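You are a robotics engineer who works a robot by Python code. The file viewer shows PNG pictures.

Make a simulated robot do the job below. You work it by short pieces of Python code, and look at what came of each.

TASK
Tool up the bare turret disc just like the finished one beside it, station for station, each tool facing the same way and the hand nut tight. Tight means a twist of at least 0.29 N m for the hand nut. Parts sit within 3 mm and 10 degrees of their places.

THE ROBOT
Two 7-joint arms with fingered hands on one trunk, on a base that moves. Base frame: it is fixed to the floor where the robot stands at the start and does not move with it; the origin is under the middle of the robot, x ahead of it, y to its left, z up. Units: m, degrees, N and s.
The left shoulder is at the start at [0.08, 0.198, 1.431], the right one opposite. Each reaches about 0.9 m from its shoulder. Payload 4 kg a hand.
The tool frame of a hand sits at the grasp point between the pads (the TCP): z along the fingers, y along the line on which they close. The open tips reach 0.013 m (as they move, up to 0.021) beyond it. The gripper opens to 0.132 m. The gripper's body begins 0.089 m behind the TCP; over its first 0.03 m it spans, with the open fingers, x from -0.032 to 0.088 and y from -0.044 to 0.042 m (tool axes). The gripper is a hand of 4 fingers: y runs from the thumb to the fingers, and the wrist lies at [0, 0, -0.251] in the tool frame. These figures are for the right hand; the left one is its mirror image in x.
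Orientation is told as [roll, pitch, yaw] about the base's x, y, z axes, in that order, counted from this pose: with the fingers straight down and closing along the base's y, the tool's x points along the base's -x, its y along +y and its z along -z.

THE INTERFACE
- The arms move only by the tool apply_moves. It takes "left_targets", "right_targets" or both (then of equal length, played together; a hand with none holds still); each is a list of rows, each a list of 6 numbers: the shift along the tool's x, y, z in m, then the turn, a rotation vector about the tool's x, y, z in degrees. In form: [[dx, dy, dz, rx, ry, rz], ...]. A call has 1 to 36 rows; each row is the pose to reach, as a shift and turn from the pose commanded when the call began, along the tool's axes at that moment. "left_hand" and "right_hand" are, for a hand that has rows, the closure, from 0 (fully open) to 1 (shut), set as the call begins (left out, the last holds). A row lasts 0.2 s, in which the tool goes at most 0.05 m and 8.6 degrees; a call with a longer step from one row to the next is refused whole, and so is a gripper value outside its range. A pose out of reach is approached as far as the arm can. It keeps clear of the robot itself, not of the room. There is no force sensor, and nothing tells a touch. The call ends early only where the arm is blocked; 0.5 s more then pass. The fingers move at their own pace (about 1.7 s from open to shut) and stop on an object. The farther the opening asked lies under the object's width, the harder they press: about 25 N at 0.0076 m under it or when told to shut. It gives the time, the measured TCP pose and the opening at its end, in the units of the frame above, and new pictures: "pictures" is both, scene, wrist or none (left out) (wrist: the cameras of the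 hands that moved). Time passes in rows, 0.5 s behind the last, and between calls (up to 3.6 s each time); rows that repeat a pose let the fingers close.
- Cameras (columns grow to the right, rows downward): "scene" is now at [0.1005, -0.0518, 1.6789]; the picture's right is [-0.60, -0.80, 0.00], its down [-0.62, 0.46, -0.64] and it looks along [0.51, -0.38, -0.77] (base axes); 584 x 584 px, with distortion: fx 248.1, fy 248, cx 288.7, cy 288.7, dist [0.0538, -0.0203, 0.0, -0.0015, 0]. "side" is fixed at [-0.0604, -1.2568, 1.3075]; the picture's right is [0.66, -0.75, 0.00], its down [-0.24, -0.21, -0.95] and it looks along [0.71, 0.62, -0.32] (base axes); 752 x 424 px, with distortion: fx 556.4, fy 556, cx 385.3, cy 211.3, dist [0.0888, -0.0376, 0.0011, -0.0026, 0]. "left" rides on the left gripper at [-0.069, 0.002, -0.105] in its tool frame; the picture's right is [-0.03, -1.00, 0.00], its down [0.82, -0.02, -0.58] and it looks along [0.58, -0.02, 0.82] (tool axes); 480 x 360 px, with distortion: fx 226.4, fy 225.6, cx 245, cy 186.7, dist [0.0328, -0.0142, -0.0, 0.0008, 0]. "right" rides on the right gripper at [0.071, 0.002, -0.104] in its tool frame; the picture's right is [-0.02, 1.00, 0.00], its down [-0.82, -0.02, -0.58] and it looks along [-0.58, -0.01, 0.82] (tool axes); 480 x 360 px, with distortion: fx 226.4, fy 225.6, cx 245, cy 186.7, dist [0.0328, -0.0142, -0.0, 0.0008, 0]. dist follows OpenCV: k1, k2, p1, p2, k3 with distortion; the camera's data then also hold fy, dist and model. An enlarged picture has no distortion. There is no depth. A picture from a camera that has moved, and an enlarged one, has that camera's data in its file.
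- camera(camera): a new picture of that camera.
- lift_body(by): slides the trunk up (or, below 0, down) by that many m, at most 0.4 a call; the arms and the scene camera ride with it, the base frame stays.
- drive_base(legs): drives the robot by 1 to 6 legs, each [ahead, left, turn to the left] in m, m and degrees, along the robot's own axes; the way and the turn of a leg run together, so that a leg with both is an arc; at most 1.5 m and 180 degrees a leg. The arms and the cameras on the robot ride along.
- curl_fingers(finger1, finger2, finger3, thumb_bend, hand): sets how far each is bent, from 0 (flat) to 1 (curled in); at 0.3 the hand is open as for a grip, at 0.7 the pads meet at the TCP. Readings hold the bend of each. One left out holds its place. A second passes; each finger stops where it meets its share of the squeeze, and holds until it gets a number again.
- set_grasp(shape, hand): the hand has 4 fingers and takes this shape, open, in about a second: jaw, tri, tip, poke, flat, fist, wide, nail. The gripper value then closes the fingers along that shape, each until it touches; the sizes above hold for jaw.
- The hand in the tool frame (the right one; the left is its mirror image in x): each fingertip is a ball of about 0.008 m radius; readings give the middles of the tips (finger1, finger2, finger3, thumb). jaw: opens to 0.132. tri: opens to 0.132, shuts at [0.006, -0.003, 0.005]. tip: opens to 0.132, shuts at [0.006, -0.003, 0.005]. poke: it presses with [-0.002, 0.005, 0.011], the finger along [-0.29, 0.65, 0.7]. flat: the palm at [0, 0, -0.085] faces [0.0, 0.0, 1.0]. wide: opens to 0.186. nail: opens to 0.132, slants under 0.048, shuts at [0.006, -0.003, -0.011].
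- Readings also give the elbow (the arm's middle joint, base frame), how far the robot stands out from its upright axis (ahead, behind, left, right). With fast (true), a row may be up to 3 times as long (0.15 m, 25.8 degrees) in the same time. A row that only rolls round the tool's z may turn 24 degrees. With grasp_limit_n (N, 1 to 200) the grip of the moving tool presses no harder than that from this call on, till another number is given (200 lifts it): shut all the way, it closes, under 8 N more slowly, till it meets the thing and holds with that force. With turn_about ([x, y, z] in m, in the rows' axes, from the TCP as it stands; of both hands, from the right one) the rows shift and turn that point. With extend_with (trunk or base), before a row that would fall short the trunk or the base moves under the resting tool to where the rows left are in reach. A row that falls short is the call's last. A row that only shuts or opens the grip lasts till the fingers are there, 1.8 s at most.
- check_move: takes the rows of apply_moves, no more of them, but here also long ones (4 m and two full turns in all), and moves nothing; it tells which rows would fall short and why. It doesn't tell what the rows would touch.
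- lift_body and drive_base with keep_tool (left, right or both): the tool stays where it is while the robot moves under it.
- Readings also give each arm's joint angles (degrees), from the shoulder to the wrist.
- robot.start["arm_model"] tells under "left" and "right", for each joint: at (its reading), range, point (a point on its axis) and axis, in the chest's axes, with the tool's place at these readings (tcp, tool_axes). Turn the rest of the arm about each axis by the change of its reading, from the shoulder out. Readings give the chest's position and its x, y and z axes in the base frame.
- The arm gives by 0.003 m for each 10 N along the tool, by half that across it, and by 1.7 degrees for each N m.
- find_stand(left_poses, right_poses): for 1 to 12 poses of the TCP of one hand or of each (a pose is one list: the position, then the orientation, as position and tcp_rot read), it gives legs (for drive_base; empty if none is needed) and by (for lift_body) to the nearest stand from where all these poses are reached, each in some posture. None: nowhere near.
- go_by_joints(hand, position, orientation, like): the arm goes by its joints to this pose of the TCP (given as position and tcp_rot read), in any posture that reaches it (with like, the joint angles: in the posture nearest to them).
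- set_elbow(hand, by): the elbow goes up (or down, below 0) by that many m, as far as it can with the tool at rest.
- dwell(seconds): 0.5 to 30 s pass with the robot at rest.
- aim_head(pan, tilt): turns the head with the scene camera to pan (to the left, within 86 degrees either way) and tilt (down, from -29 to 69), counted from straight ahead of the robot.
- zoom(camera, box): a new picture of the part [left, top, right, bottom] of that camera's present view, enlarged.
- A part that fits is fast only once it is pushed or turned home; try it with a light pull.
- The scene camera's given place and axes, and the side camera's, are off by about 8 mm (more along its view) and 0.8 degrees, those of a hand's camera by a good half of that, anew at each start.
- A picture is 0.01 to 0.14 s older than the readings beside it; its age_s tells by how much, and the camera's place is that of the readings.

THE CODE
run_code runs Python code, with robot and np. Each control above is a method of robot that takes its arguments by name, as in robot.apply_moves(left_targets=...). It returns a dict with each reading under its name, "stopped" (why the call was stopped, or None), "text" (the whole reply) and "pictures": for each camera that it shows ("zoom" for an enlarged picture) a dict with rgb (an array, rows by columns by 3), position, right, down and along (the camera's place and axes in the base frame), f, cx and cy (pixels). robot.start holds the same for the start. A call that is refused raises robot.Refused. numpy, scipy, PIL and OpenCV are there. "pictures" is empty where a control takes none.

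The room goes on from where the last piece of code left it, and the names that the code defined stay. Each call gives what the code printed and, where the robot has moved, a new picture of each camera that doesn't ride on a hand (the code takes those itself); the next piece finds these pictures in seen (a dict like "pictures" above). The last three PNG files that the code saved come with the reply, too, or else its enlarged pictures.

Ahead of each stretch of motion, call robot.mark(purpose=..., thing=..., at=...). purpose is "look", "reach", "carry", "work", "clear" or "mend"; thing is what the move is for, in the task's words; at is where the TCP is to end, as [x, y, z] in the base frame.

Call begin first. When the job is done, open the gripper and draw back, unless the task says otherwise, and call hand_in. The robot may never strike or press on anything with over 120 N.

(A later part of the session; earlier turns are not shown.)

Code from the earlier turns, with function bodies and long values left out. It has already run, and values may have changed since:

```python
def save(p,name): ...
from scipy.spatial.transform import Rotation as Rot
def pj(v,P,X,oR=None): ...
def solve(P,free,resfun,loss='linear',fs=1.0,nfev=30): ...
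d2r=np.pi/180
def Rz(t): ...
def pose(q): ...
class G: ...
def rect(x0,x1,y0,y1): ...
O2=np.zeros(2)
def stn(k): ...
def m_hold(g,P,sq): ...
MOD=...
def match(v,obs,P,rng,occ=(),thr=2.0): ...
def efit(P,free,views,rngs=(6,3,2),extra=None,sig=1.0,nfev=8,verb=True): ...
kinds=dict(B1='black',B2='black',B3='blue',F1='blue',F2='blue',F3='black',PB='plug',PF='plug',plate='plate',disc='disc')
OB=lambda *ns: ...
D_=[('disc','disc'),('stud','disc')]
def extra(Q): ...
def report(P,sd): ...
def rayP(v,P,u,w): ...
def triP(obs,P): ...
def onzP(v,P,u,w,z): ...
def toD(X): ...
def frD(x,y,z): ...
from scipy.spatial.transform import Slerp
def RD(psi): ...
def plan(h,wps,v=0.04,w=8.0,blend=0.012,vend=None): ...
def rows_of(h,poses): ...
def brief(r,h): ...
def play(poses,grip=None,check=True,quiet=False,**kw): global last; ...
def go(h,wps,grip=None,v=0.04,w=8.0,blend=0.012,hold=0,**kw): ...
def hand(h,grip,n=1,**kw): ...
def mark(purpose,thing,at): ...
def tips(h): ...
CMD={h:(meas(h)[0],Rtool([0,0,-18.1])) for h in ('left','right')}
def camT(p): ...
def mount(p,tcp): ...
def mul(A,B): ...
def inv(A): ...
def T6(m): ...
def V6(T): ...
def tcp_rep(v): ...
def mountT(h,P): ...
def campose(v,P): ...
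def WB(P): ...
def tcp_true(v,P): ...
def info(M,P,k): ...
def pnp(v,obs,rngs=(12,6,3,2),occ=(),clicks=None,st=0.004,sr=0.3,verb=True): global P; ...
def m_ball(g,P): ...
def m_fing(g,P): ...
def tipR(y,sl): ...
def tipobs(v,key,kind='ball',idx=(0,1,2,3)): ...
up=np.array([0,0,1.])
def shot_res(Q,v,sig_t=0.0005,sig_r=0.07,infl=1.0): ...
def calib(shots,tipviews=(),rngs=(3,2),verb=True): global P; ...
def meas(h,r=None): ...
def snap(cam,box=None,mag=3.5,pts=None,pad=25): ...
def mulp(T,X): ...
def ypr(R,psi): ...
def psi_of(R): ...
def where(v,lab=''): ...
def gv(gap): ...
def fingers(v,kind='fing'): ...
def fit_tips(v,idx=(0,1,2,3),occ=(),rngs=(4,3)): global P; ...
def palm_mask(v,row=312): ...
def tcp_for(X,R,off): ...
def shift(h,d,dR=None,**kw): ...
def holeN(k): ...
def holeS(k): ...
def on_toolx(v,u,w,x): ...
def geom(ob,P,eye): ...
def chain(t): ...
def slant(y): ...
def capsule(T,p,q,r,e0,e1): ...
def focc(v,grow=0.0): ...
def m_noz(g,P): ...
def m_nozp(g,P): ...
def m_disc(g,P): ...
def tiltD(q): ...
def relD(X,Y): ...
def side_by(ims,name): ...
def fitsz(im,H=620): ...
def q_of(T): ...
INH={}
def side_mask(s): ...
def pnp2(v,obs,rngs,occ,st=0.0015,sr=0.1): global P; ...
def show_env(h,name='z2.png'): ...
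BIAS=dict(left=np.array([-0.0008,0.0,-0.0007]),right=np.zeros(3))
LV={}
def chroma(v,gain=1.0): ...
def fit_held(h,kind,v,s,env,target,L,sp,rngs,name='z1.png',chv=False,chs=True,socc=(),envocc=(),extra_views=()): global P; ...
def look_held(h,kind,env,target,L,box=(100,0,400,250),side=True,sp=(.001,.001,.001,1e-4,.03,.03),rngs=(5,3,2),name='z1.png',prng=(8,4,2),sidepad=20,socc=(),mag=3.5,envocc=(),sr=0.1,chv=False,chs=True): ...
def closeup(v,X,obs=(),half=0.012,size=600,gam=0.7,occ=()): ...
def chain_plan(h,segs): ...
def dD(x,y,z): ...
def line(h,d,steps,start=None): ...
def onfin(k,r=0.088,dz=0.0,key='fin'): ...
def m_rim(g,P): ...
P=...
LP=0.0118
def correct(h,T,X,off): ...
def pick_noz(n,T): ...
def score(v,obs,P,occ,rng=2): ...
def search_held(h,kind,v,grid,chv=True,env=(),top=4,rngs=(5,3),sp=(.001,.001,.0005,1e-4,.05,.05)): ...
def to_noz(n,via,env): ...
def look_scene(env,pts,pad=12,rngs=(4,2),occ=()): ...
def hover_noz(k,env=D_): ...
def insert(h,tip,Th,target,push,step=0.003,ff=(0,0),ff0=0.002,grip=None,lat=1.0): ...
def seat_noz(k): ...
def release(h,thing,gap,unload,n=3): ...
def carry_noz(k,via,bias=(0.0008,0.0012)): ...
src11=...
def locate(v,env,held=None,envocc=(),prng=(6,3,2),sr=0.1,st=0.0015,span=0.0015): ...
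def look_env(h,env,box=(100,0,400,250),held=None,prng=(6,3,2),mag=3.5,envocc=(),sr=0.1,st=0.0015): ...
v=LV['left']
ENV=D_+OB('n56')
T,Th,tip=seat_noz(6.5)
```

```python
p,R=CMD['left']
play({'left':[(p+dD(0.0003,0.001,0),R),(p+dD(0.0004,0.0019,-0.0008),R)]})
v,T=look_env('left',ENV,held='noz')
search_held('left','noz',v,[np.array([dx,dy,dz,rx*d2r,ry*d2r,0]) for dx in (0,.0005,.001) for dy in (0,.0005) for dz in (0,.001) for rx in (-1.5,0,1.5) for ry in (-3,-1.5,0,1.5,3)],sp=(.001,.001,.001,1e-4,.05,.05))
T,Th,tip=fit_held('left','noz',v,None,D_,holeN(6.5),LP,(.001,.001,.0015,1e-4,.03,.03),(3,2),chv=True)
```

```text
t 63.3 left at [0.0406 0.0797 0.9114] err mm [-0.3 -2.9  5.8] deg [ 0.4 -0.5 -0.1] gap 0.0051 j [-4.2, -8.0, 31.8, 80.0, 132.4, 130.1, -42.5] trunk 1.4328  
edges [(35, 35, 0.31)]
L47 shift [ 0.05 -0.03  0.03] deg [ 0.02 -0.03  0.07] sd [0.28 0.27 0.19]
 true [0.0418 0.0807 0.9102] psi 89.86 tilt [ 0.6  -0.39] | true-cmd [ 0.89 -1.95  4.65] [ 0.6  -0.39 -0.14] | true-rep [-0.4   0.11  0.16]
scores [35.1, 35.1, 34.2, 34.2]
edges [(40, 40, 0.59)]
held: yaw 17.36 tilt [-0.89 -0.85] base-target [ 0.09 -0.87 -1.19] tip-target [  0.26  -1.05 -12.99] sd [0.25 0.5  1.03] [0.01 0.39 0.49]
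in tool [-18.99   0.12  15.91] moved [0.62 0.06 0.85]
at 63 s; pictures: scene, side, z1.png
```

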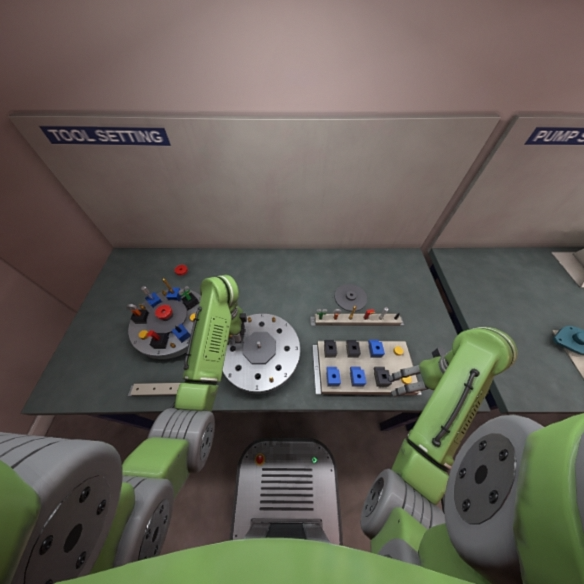

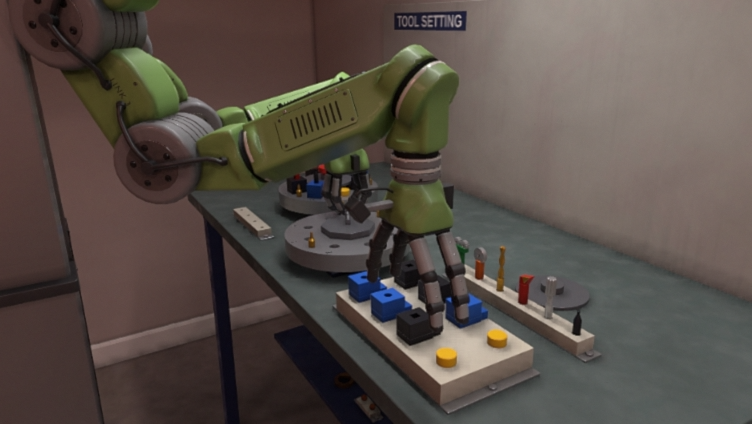

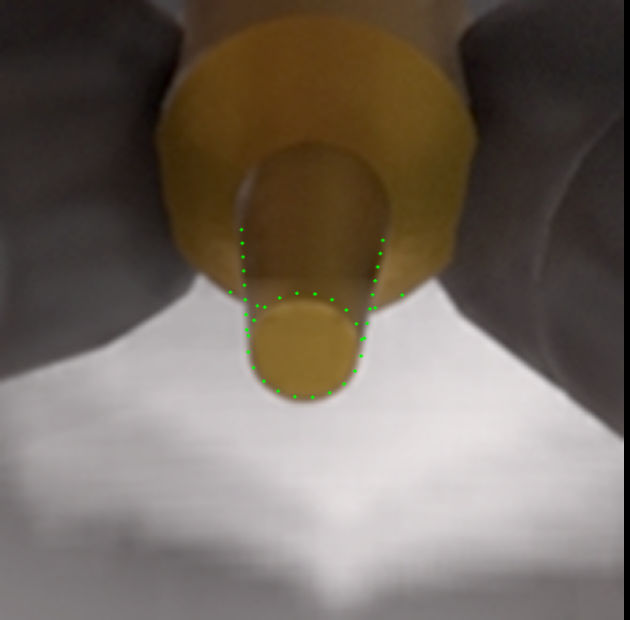

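```python
release('left','coolant nozzle',0.027,(0.0012,-0.001,0.004))
P['n67']=np.r_[holeN(6.5),0]; kinds['n67']='noz'
p0,Rc=CMD['left']
CMD['right']=meas('right')
Rp=RD(90)
offH=np.array([0,0,0.0315])
def hold_c(n): return mulp(pose(P[n]),[-0.0005,0,0])
gR=tcp_for(hold_c('B1'),Rp,offH)
mark('clear','coolant nozzle',p0+0.045*up)
play({'left':line('left',up,[0.008,0.025,0.045])},check=False)
mark('reach','tool holder',gR)
pl=plan('left',[(frD(0.02,0.13,1.03),Rc),(frD(-0.03,0.30,1.075),Rc)],v=0.04,blend=0.025)
pr=plan('right',[(frD(-0.01,-0.25,0.975),RD(80)),(gR+0.022*up,Rp)],v=0.04,blend=0.02)
play({'left':pl,'right':pr},{'left':gv(0.10),'right':gv(0.058)}); tips('right')
v,T=look_env('right',OB('B1','F1','B2','F2')+D_,(90,0,400,315),sr=0.15,st=0.003); show_env('right','z1.png')
print('holder in tool',mulp(inv(T),hold_c('B1'))*1e3)
NOZ=OB('n12','n45','n56','n67')
s=snap('side',pts=[holeN(6.5),holeN(1.5),holeN(4.5)],mag=6,pad=12)
side_by([closeup(s,P[n][:3]+0.014*up,OB(n),0.022,size=380) for n in ('n12','n45','n56','n67')],'z2.png')
```

```text
t 64.4 left at [0.0407 0.08   0.9117] err mm [-1.4 -1.6  2.1] deg [ 0.2 -0.1 -0.1] gap 0.027 j [-4.1, -7.9, 32.0, 79.8, 132.3, 130.5, -42.8] trunk 1.4328  
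t 65.4 left at [0.0424 0.0821 0.9554] err mm [0.3 0.5 0.8] deg [ 0.2 -0.2 -0.1] gap 0.0277 j [-4.0, -10.5, 40.3, 80.3, 124.4, 141.7, -50.9] trunk 1.4328  
t 69.3 left at [-0.0294  0.2978  1.0766] err mm [ 0.6 -2.2  1.6] deg [ 0.2 -0.1 -0.1] gap 0.0992 j [31.6, -32.7, 90.3, 58.1, 113.7, 155.0, -97.2] trunk 1.4331  
t 69.3 right at [-0.0015 -0.2304  0.9244] err mm [-1.2 -0.5 -0. ] deg [ 0.1  0.  -0.4] gap 0.0581 j [-9.4, -16.4, 36.5, 86.5, 51.1, -135.7, -119.9] trunk 1.4331  
jaw [0.53, 0.53, 0.53, 0.52] [[18.5, 36.6, 4.7], [-18.7, 37.6, 4.9], [-17.3, -36.8, 5.3], [18.0, -36.6, 5.4]]
edges [(218, 222, 0.39)]
R48 shift [0.08 0.31 0.2 ] deg [0.15 0.05 0.04] sd [0.2  0.12 0.06]
 true [-0.0019 -0.2296  0.9234] psi 89.71 tilt [0.09 0.11] | true-cmd [-1.57  0.28 -1.09] [ 0.09  0.11 -0.29] | true-rep [1.09 0.4  0.59]
holder in tool [ 0.3527 -1.6666 52.4039]
at 69 s; pictures: scene, side, z1.png, z2.png
```

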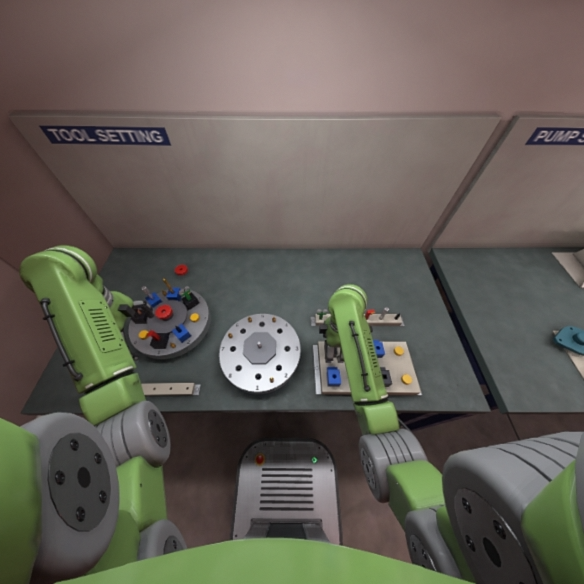

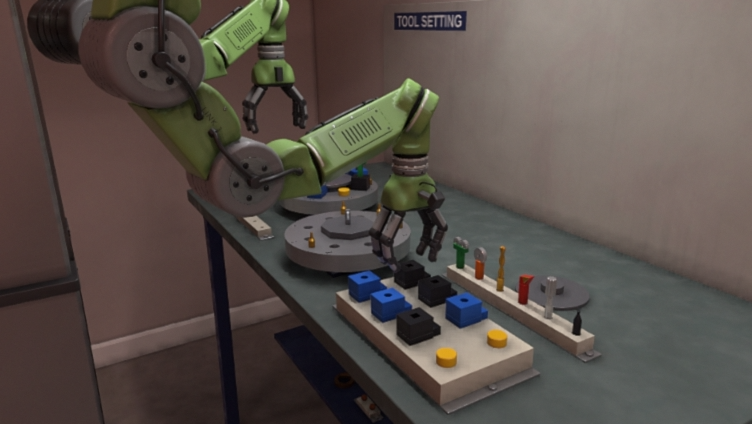

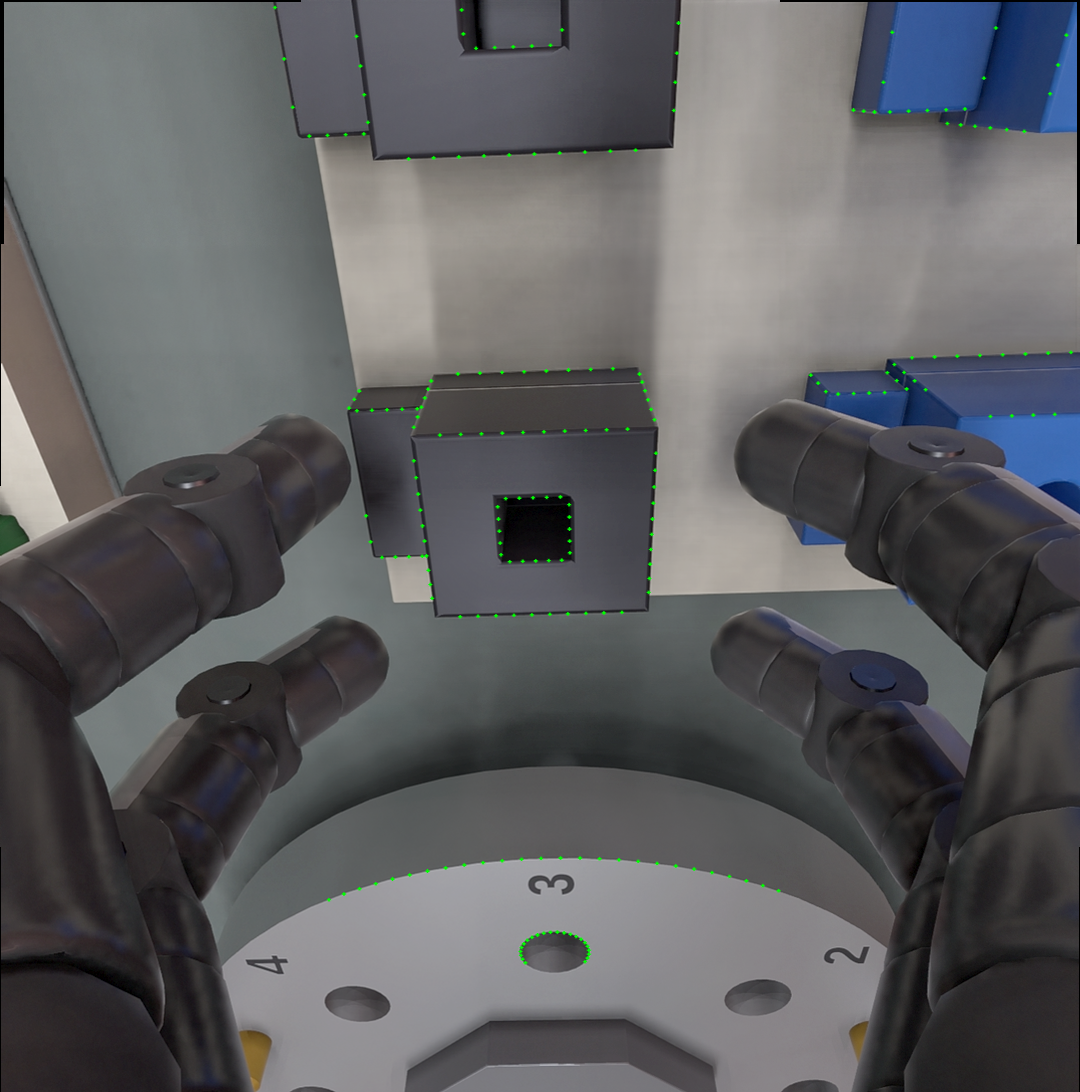

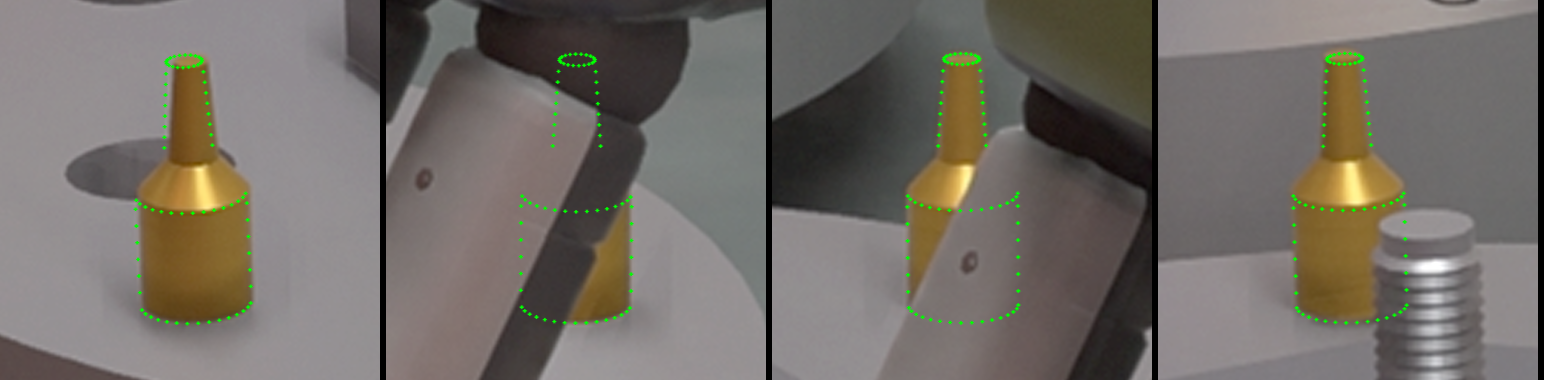

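```python
src12=r'''
def focc(v,grow=0.0):
    T=tcp_true(v,P); out=[]
    for t in P.get('t_'+v['shot'],np.ravel(v['rd'][v['cam']+'_fingertips'])).reshape(4,3):
        c=chain(t); out+=[capsule(T,c[0],c[1],.0092+grow,.009,0),capsule(T,c[1],c[2],.0135+grow,.0069,0),capsule(T,c[2],c[3],.015+grow,.011,0)]
    out.append((lambda g,P:g.solid(rect(-.032,.032,-.044,.044),-.25,-.0925),T))
    return out
def seatT(k): return pose(np.r_[holeS(k),P['disc'][3]+stn(k)+np.pi])
def grip_part(h,T,Tobj,off,Rwant,force,v=0.012):
    """from the measured hover pose T down to where the part's origin is at off in the tool, and shut"""
    p,R=CMD[h]; dR=Rwant@T[1].T; Tn=(Tobj[0]-Rwant@off,Rwant)
    go(h,[(p+Tn[0]-T[0],dR@R)],v=v)
    hand(h,1.0,grasp_limit_n=force); tips(h); INH[h]=mul(inv(Tn),Tobj)
def tool_for(h,Tobj): return mul(Tobj,inv(INH[h]))
def turn_path(h,pts,R1,psi0,psi1,i0=0,i1=None):
    """waypoints with the yaw spread by path length between points i0 and i1"""
    pts=[np.array(p) for p in pts]; i1=len(pts)-1 if i1 is None else i1
    s=np.r_[0,np.cumsum([np.linalg.norm(b-a) for a,b in zip(pts[:-1],pts[1:])])]; f=((s-s[i0])/(s[i1]-s[i0])).clip(0,1)
    R0=CMD[h][1]; Rend=Rz(np.radians(psi0-psi1))@R1; sl=Slerp([0,1],Rot.from_matrix([R0,Rend]))
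    return [(p,Rz(np.radians((psi1-psi0)*t))@sl(t).as_matrix()) for p,t in zip(pts,f)]
'''
open('lib12.py','w').write(src12); exec(src12)
offH=np.array([0,-0.0005,0.0315])
grip_part('right',T,pose(P['B1']),offH,Rp,25)
p0,Rc=CMD['right']; Tt=tool_for('right',seatT(7)); hov=Tt[0]+0.038*up
mark('carry','tool holder',Tt[0])
wp=turn_path('right',[p0+0.06*up,frD(0,-0.17,1.015),frD(0,-0.04,1.02),frD(0,0.075,1.015),hov+0.025*up,hov],Tt[1],90,0,0,3)
ps=chain_plan('right',[line('right',up,[0.004,0.013,0.026]),(wp,dict(v=0.04,blend=0.012))])
play({'right':ps}); tips('right')
v,T=look_env('right',D_+NOZ,(90,0,400,315),held='black',sr=0.15,st=0.003); show_env('right','z2.png')
s=snap('side',pts=[holeS(7)+0.04*up],mag=6,pad=20)
T,Th,tip=fit_held('right','black',v,s,D_,holeS(7),0.02,(.002,.002,.002,.03,.03,.03),(8,4,2),chs=False)
save(s,'z3.png')
```

```text
t 70.3 right at [ 0.0013 -0.23    0.9041] err mm [0.  0.1 0.6] deg [ 0.1  0.  -0.2] gap 0.0581 j [-9.4, -14.8, 32.8, 85.7, 47.2, -130.2, -124.2] trunk 1.4332  
t 71.6 right at [ 0.0018 -0.2302  0.903 ] err mm [ 0.5 -0.  -0.5] deg [ 0.2  0.1 -0.2] gap 0.0346 j [-9.5, -14.8, 32.7, 85.7, 47.1, -130.0, -124.2] trunk 1.4331  
jaw [0.59, 0.59, 0.6, 0.6] [[18.1, 27.3, 5.3], [-17.5, 27.1, 5.2], [-17.8, -24.5, 4.7], [17.5, -23.5, 5.3]]
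t 75.9 right at [-0.0014  0.0874  0.9672] err mm [-1.4 -1.1  2. ] deg [0.2 0.  0.1] gap 0.03 j [-47.9, 10.5, 54.1, 30.9, 39.4, -117.2, -3.6] trunk 1.4334  
jaw [0.6, 0.75, 0.71, 0.59] [[18.0, 24.4, 5.0], [-17.6, 1.1, -4.8], [-18.3, -7.9, 0.4], [18.2, -24.8, 5.3]]
edges [(81, 96, 0.28)]
R50 shift [-0.38  0.14 -0.14] deg [-0.17 -0.07  0.11] sd [0.39 0.28 0.14]
 true [-0.0016  0.0894  0.9652] psi 0.31 tilt [ 0.04 -0.18] | true-cmd [-1.58  0.87  0.01] [ 0.04 -0.18  0.24] | true-rep [ 0.13 -0.74 -1.32]
edges [(13, 60, 0.12), (16, 62, 0.79)]
held: yaw -89.52 tilt [1.98 1.85] base-target [-1.17  2.18 37.23] tip-target [-1.81  2.87 17.25] sd [0.33 0.25 0.18] [0.52 0.39 0.69]
in tool [-0.32  0.78 32.28] moved [-0.32  1.28  0.78]
at 76 s; pictures: scene, side, z2.png, z1.png, z3.png
```

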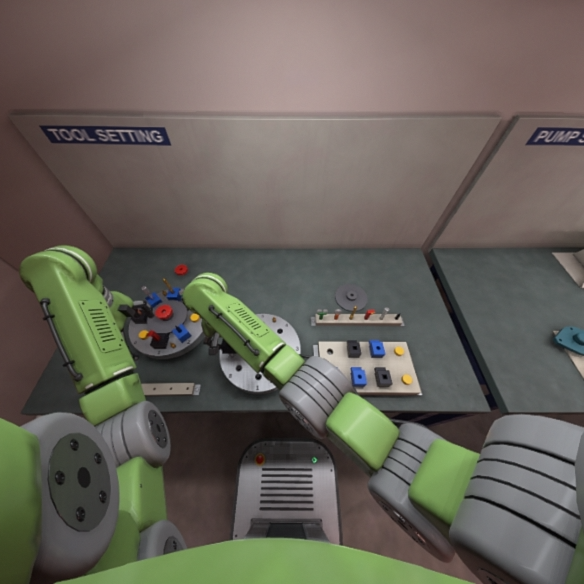

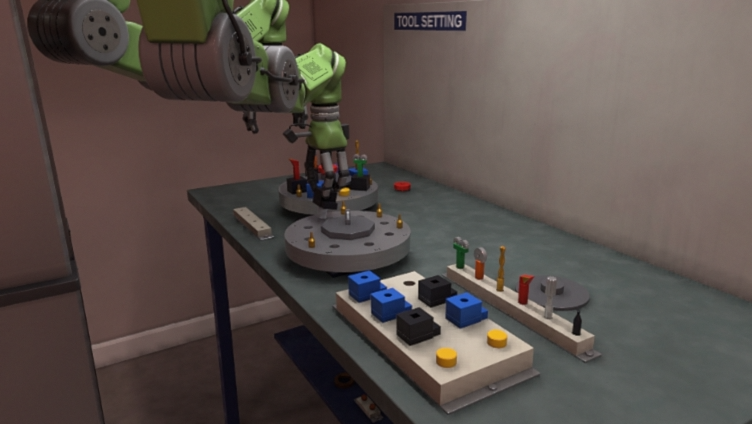

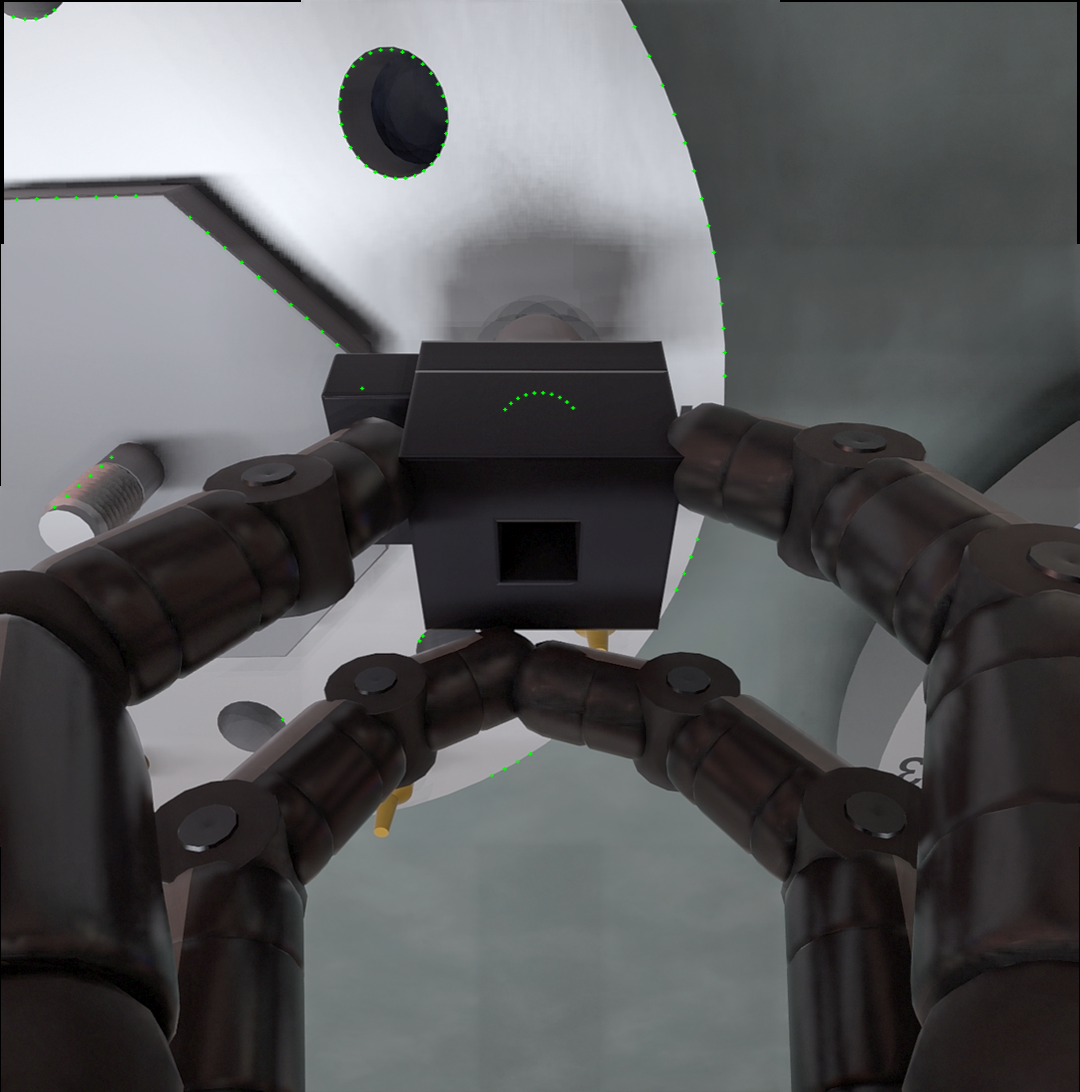

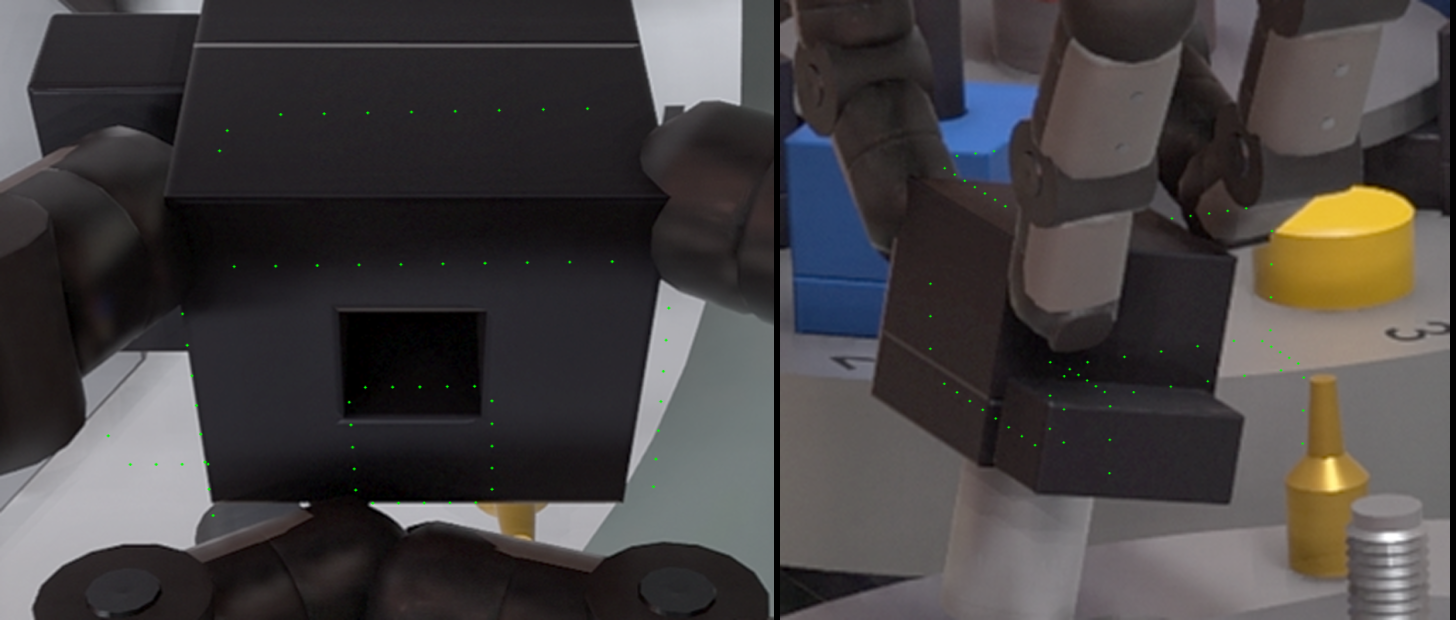

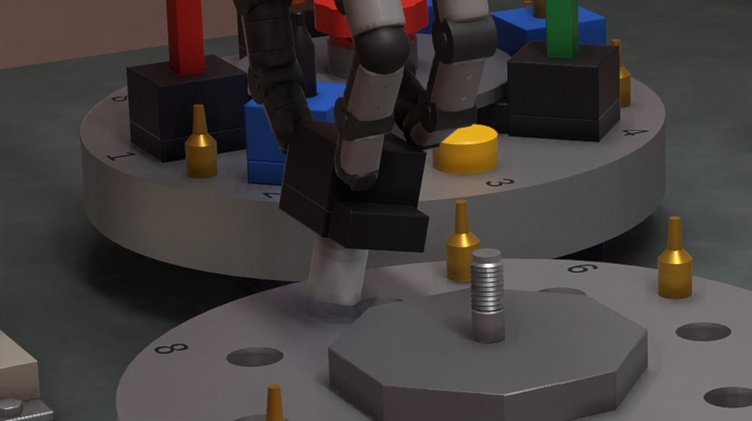

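```python
xa,xb,w_,H_,xt,wt,ht,_,_=P['d_hold']
ck=[((xb,-w_,H_),(401,457)),((-xa,-w_,H_),(679,457)),((-xa,w_,H_),(657,629)),((xb,w_,H_),(424,629)),((xb,-w_,0),(421,341)),((-xa,-w_,0),(661,341)),((xt,-wt,0),(336,354)),((xt,-wt,ht),(322,397))]
P,_=solve(P,{'held':(P['held'].copy(),np.array([.02,.02,.02,.3,.5,.5]))},lambda Q:np.concatenate([pj(v,Q,mulp(pose(Q['held']),X))[0]-u for X,u in ck]))
INH['right']=mul(inv(T),pose(P['held']))
T,Th,tip=fit_held('right','black',v,s,D_,holeS(7),0.028,(.002,.002,.002,.03,.03,.03),(4,3,2),chs=False)
P['d_shank']=np.array([0.0094,0.028,0.002])
def m_shank(g,P):
    r,L,ch=P['d_shank']; g.sil(O2,-L+ch,0,r,n=16); g.circ([0,0,-L],r-ch*.5,24,'front'); g.scyl(O2,r,-L,0)
MOD['shank']=m_shank
Lp=snap('left',pts=[holeS(7)+0.03*up],mag=6,pad=30)
side_by([closeup(s,Th[0]-0.005*up,[('black','held'),('shank','held')]+D_,0.04),closeup(Lp,Th[0]-0.005*up,[('black','held'),('shank','held')]+D_,0.05)],'z2.png')
```

```text
edges [(80, 81, 0.43), (76, 79, 0.57)]
held: yaw -91.61 tilt [-0.2  12.37] base-target [-13.14   0.13  33.87] tip-target [-19.14   0.03   6.52] sd [0.07 0.09 0.09] [0.17 0.18 0.13]
in tool [11.68 -1.21 35.6 ] moved [ 0.2  -0.   -1.04]
at 76 s; pictures: z1.png, z2.png
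```

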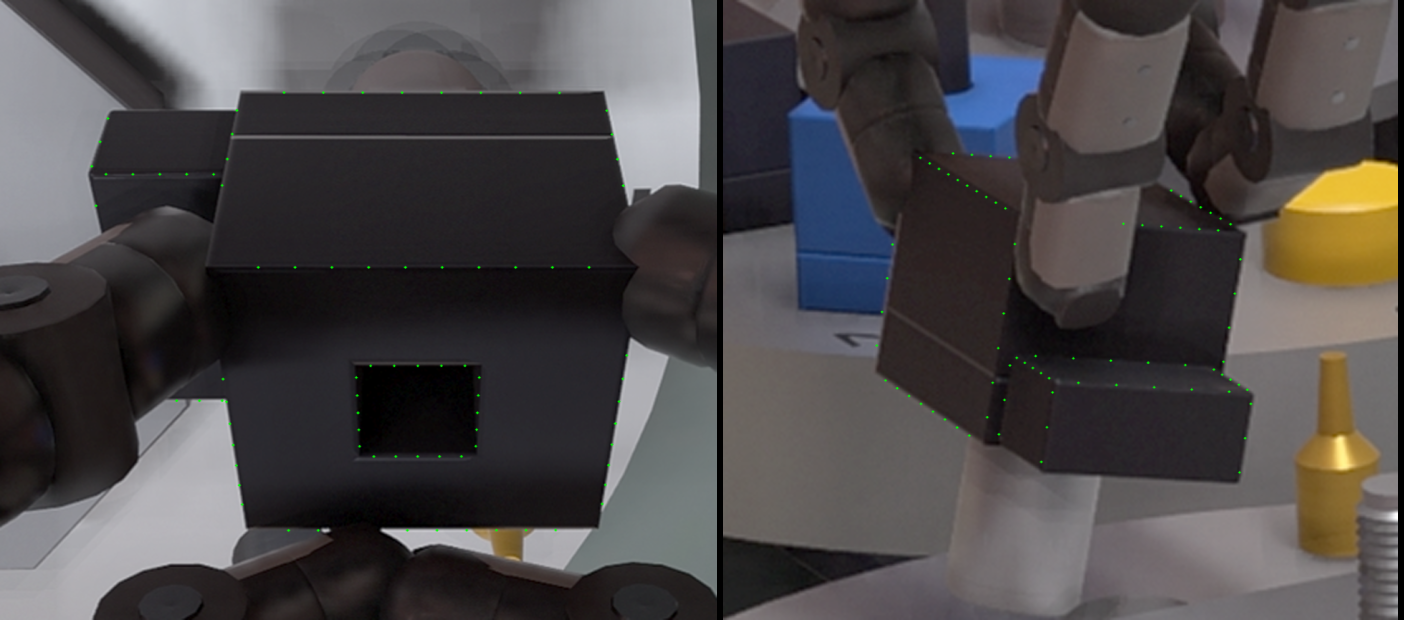

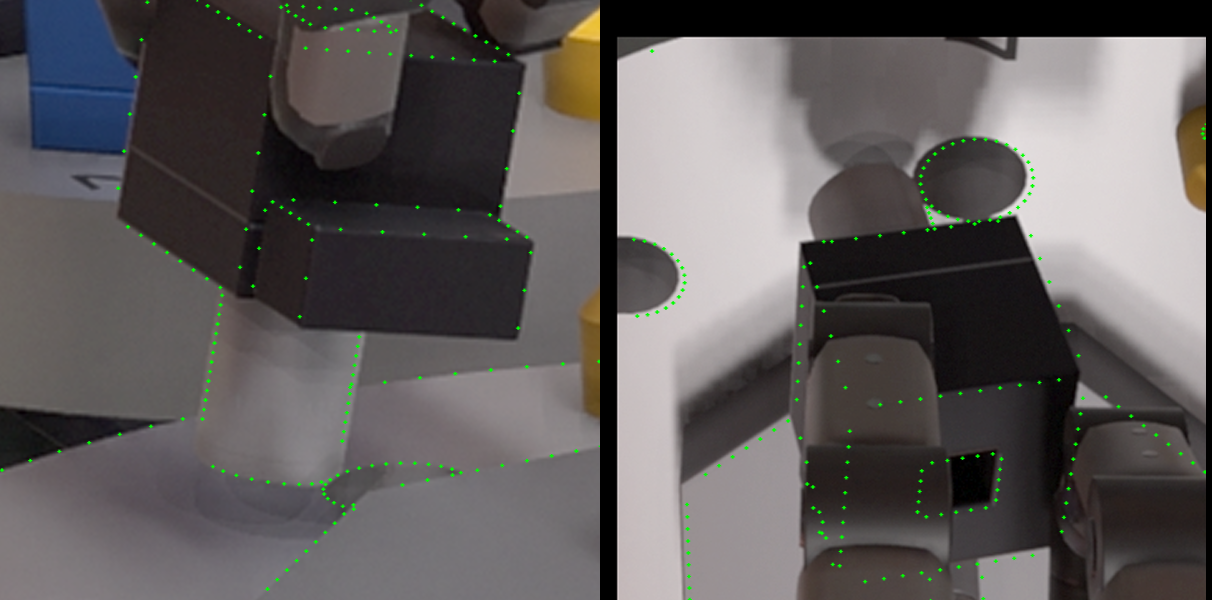

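```python
src13=r'''
def steer(h,T,Th,Tgoal,pivot=(0,0,0),n=None,v=0.01,w=5.0):
    """rows that take the held part from its measured pose Th to Tgoal, turning about a point of the part"""
    pv=np.array(pivot,float); a=mulp(Th,pv); b=mulp(Tgoal,pv); ang=Rot.from_matrix(Th[1].T@Tgoal[1]).magnitude()/d2r
    n=n or max(1,int(np.ceil(max(np.linalg.norm(b-a)/v,ang/w)))); fr=[1.0] if n==1 else list((1-np.cos(np.pi*np.arange(1,n+2)/(n+1)))/2)
    sl=Slerp([0,1],Rot.from_matrix([Th[1],Tgoal[1]])); I=mul(inv(T),Th); out=[]; p,R=CMD[h]
    for f in fr:
        Rk=sl(min(f,1)).as_matrix(); Tk=mul((a+f*(b-a)-Rk@pv,Rk),inv(I)); out.append((p+Tk[0]-T[0],Tk[1]@T[1].T@R))
    return out
def raised(T,z): return (T[0]+z*up,T[1])
def left_view(X,env,occ=(),pad=30):
    Lp=snap('left',pts=[X],mag=6,pad=pad); Lp['T0']=LFIX if 'LFIX' in globals() else campose(Lp,P)
    pnp2(Lp,env,(6,3,2),list(occ)+focc(Lp,0.002),st=0.002,sr=0.1); return Lp
def m_blackS(g,P): m_hold(g,P,1); m_shank(g,P)
def m_blueS(g,P): m_hold(g,P,0); m_shank(g,P)
MOD['blackS']=m_blackS; MOD['blueS']=m_blueS
'''
open('lib13.py','w').write(src13); exec(src13)
P['d_shank']=np.array([0.0097,0.028,0.0015]); LS=0.028
mark('mend','tool holder',tool_for('right',seatT(7))[0])
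play({'right':steer('right',T,Th,raised(seatT(7),LS+0.005),(0,0,-LS),v=0.007,w=4)}); tips('right')
v,T=look_env('right',D_+NOZ,(90,0,400,315),held='black',sr=0.15,st=0.003); show_env('right','z2.png')
s=snap('side',pts=[holeS(7)+0.04*up],mag=6,pad=20)
T,Th,tip=fit_held('right','black',v,s,D_,holeS(7),LS,(.002,.002,.002,.03,.03,.03),(6,4,2),chs=False)
Lp=left_view(holeS(7)+0.015*up,D_+NOZ,[('blackS','held')]+focc(v,0.002))
side_by([closeup(s,holeS(7)+0.008*up,[('blackS','held')]+D_,0.025),closeup(Lp,holeS(7)+0.008*up,[('blackS','held')]+D_,0.025)],'z3.png')
```

```text
t 77.3 right at [0.0049 0.0903 0.9676] err mm [-0.3  1.9  1.7] deg [-0.2  0.  -0.2] gap 0.03 j [-52.2, 1.5, 56.2, 41.2, 26.3, -110.4, -5.0] trunk 1.4334  
jaw [0.6, 0.75, 0.71, 0.59] [[18.0, 24.4, 5.0], [-17.6, 1.1, -4.8], [-18.3, -7.9, 0.4], [18.2, -24.8, 5.3]]
edges [(81, 90, 0.52)]
R53 shift [-0.14  0.16 -0.07] deg [-0.04 -0.07 -0.1 ] sd [0.35 0.26 0.14]
 true [0.0041 0.0902 0.9666] psi 1.65 tilt [  0.31 -12.54] | true-cmd [-1.08  1.81  0.58] [-0.23 -0.17 -0.06] | true-rep [ 0.59 -0.19 -1.3 ]
edges [(80, 81, 0.34), (74, 76, 0.52)]
held: yaw -90.43 tilt [-0.41  1.74] base-target [-0.22  0.71 33.18] tip-target [-1.07  0.51  5.2 ] sd [0.08 0.11 0.09] [0.2  0.2  0.13]
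in tool [12.45 -1.28 35.83] moved [ 0.77 -0.08  0.23]
edges [(197, 199, 0.28)]
L55 shift [1.37 0.45 0.58] deg [-0.02 -0.02 -0.04] sd [0.43 0.4  0.4 ]
at 77 s; pictures: scene, side, z2.png, z1.png, z3.png
```

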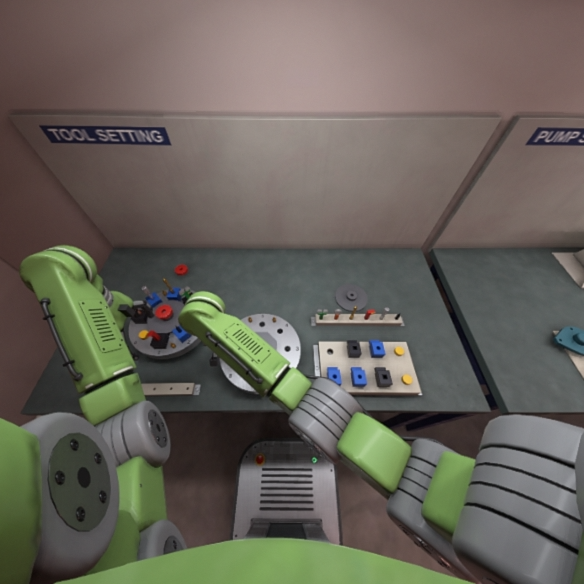

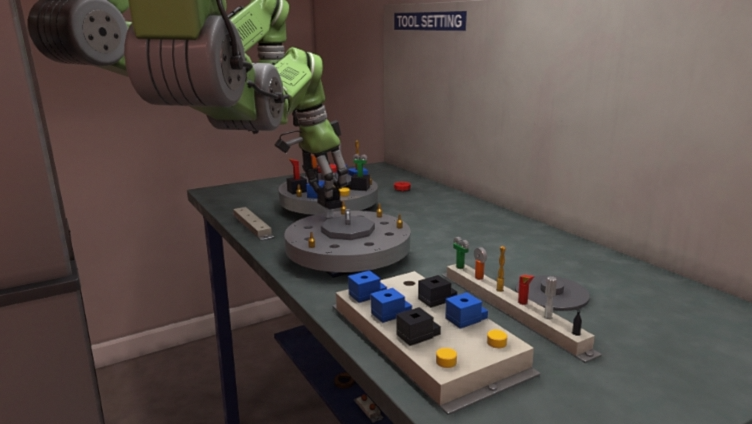

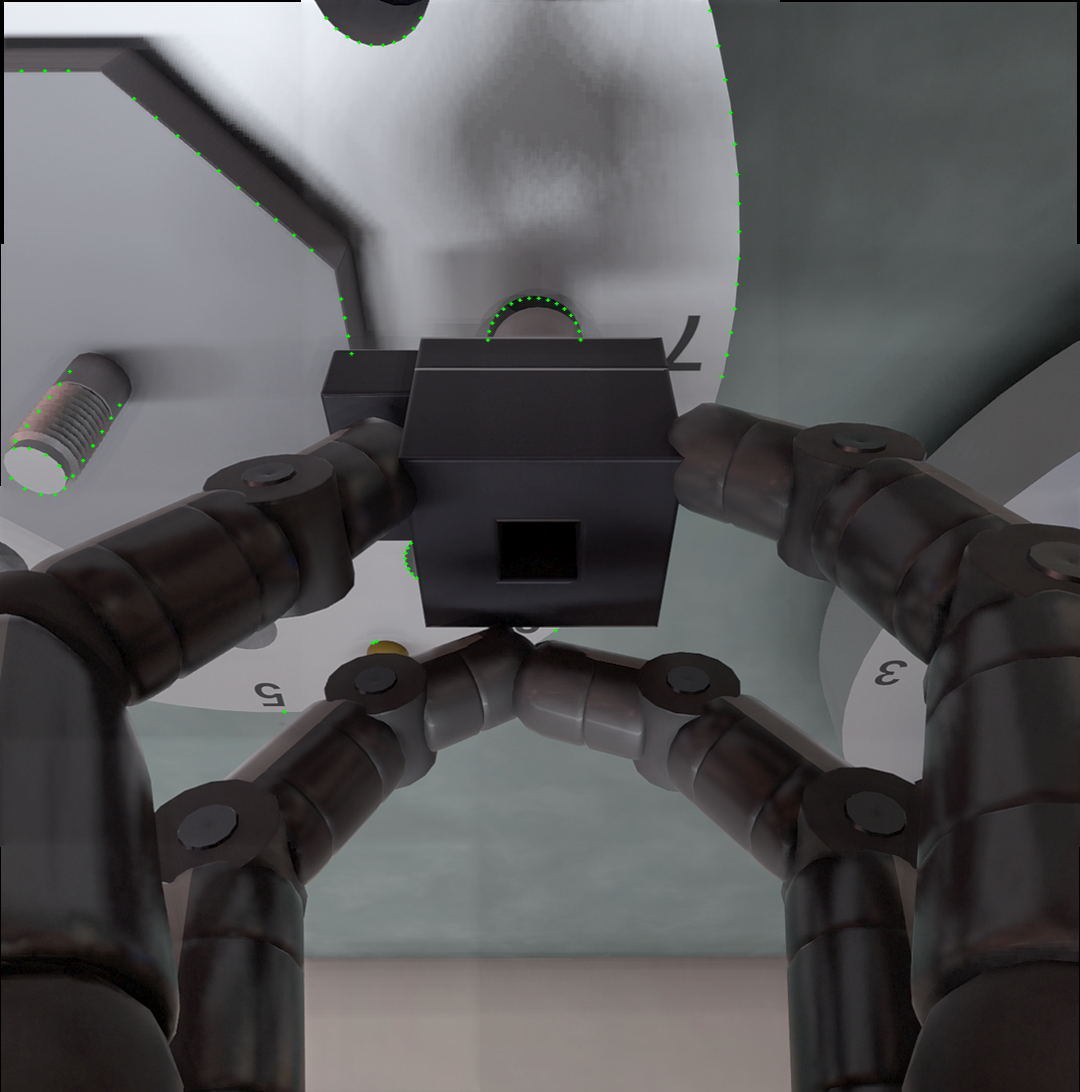

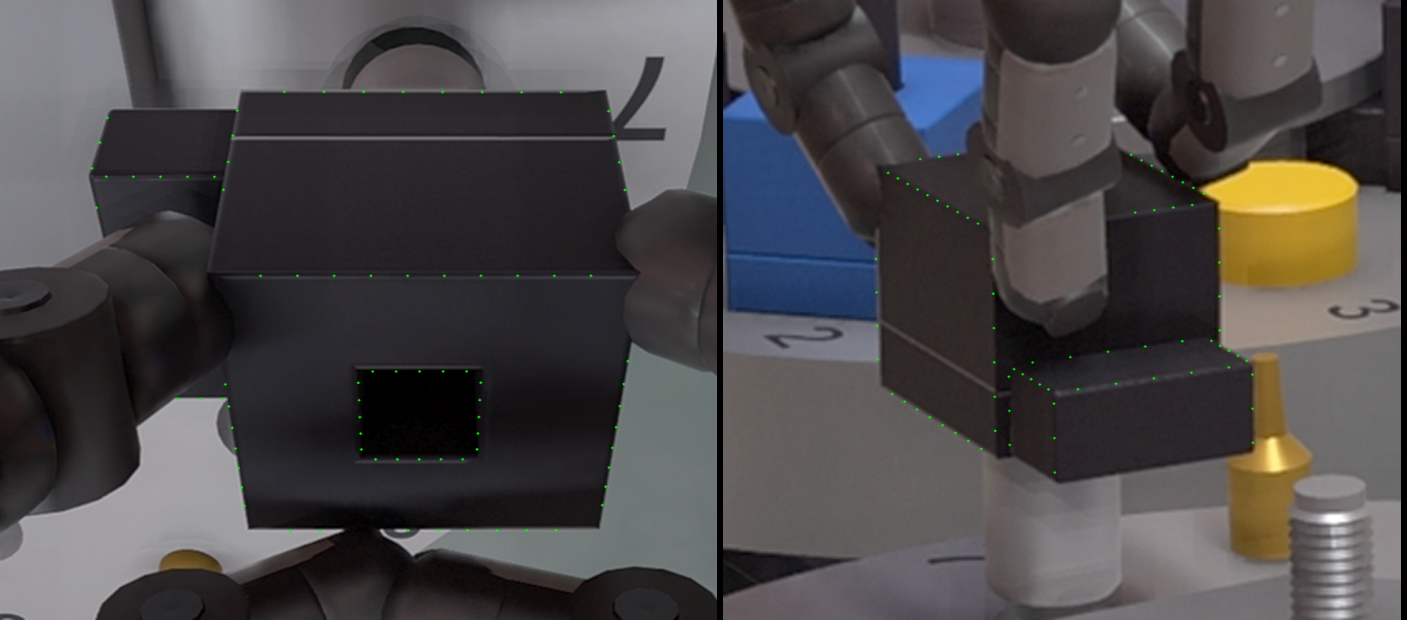

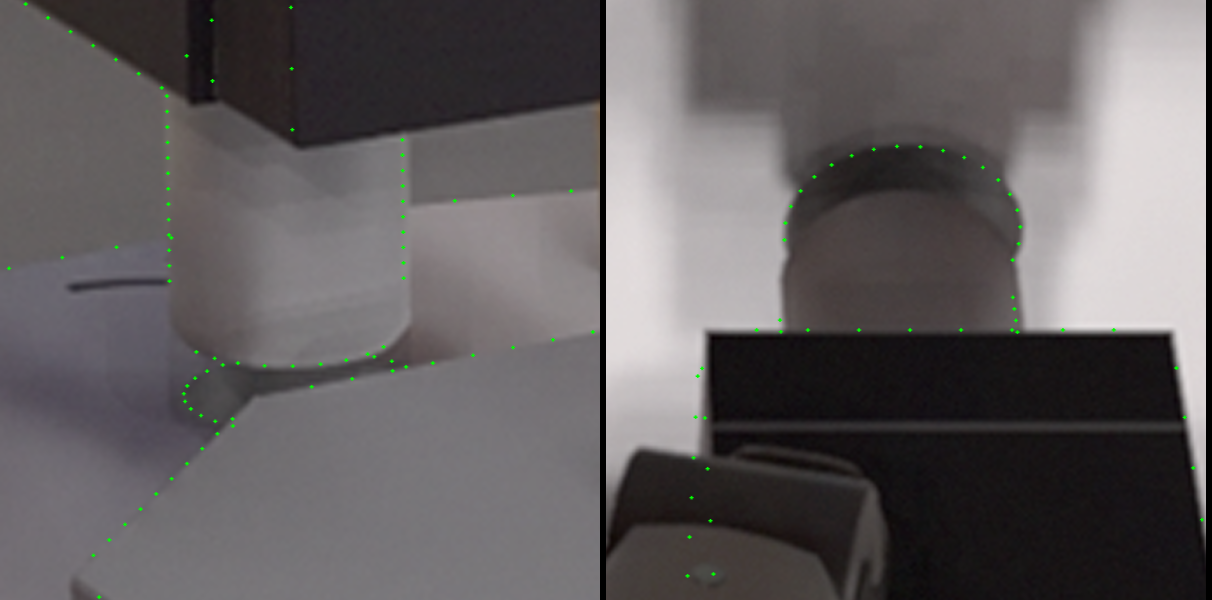

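```python
ps=steer('right',T,Th,raised(seatT(7),LS+0.002),(0,0,-LS),n=1)
ps+=line('right',-up,[0.002,0.0045,0.007,0.010],start=ps[-1])
play({'right':ps}); tips('right')
def look_hold(kind,k,env,side=True,rngs=(6,4,2),sp=(.002,.002,.002,.03,.03,.03),box=(90,0,400,260),L=None,socc=()):
    v,T=look_env('right',env,box,held=kind,sr=0.12,st=0.002)
    s=snap('side',pts=[mul(T,INH['right'])[0]+0.01*up],mag=6,pad=20) if side else None; LV['side']=s
    return fit_held('right',kind,v,s,env,holeS(k),LS if L is None else L,sp,rngs,chs=False,socc=socc)
T,Th,tip=look_hold('black',7,D_+NOZ)
```

```text
t 78.8 right at [0.004  0.0896 0.9611] err mm [-0.3  2.2  8.2] deg [ 0.2  0.3 -0.1] gap 0.0305 j [-52.4, 0.5, 55.3, 42.5, 24.3, -107.8, -6.4] trunk 1.4329  
jaw [0.6, 0.75, 0.71, 0.59] [[18.0, 24.4, 5.0], [-17.6, 1.1, -4.8], [-18.3, -7.9, 0.4], [18.7, -24.7, 4.2]]
edges [(71, 81, 0.35)]
R56 shift [-0.13 -0.04 -0.13] deg [-0.1  -0.   -0.04] sd [0.31 0.23 0.13]
 true [0.0037 0.0892 0.9604] psi 2.18 tilt [  1.02 -13.97] | true-cmd [-0.53  1.86  7.52] [-0.06  0.13  0.03] | true-rep [-1.38  0.61 -0.58]
edges [(77, 79, 0.48), (74, 76, 0.6)]
held: yaw -91.32 tilt [-0.75  1.53] base-target [-0.88 -0.13 27.75] tip-target [-1.62 -0.5  -0.24] sd [0.08 0.11 0.09] [0.21 0.21 0.13]
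in tool [13.46 -1.51 34.75] moved [ 1.01 -0.23 -1.08]
at 79 s; pictures: scene, side, z1.png
```

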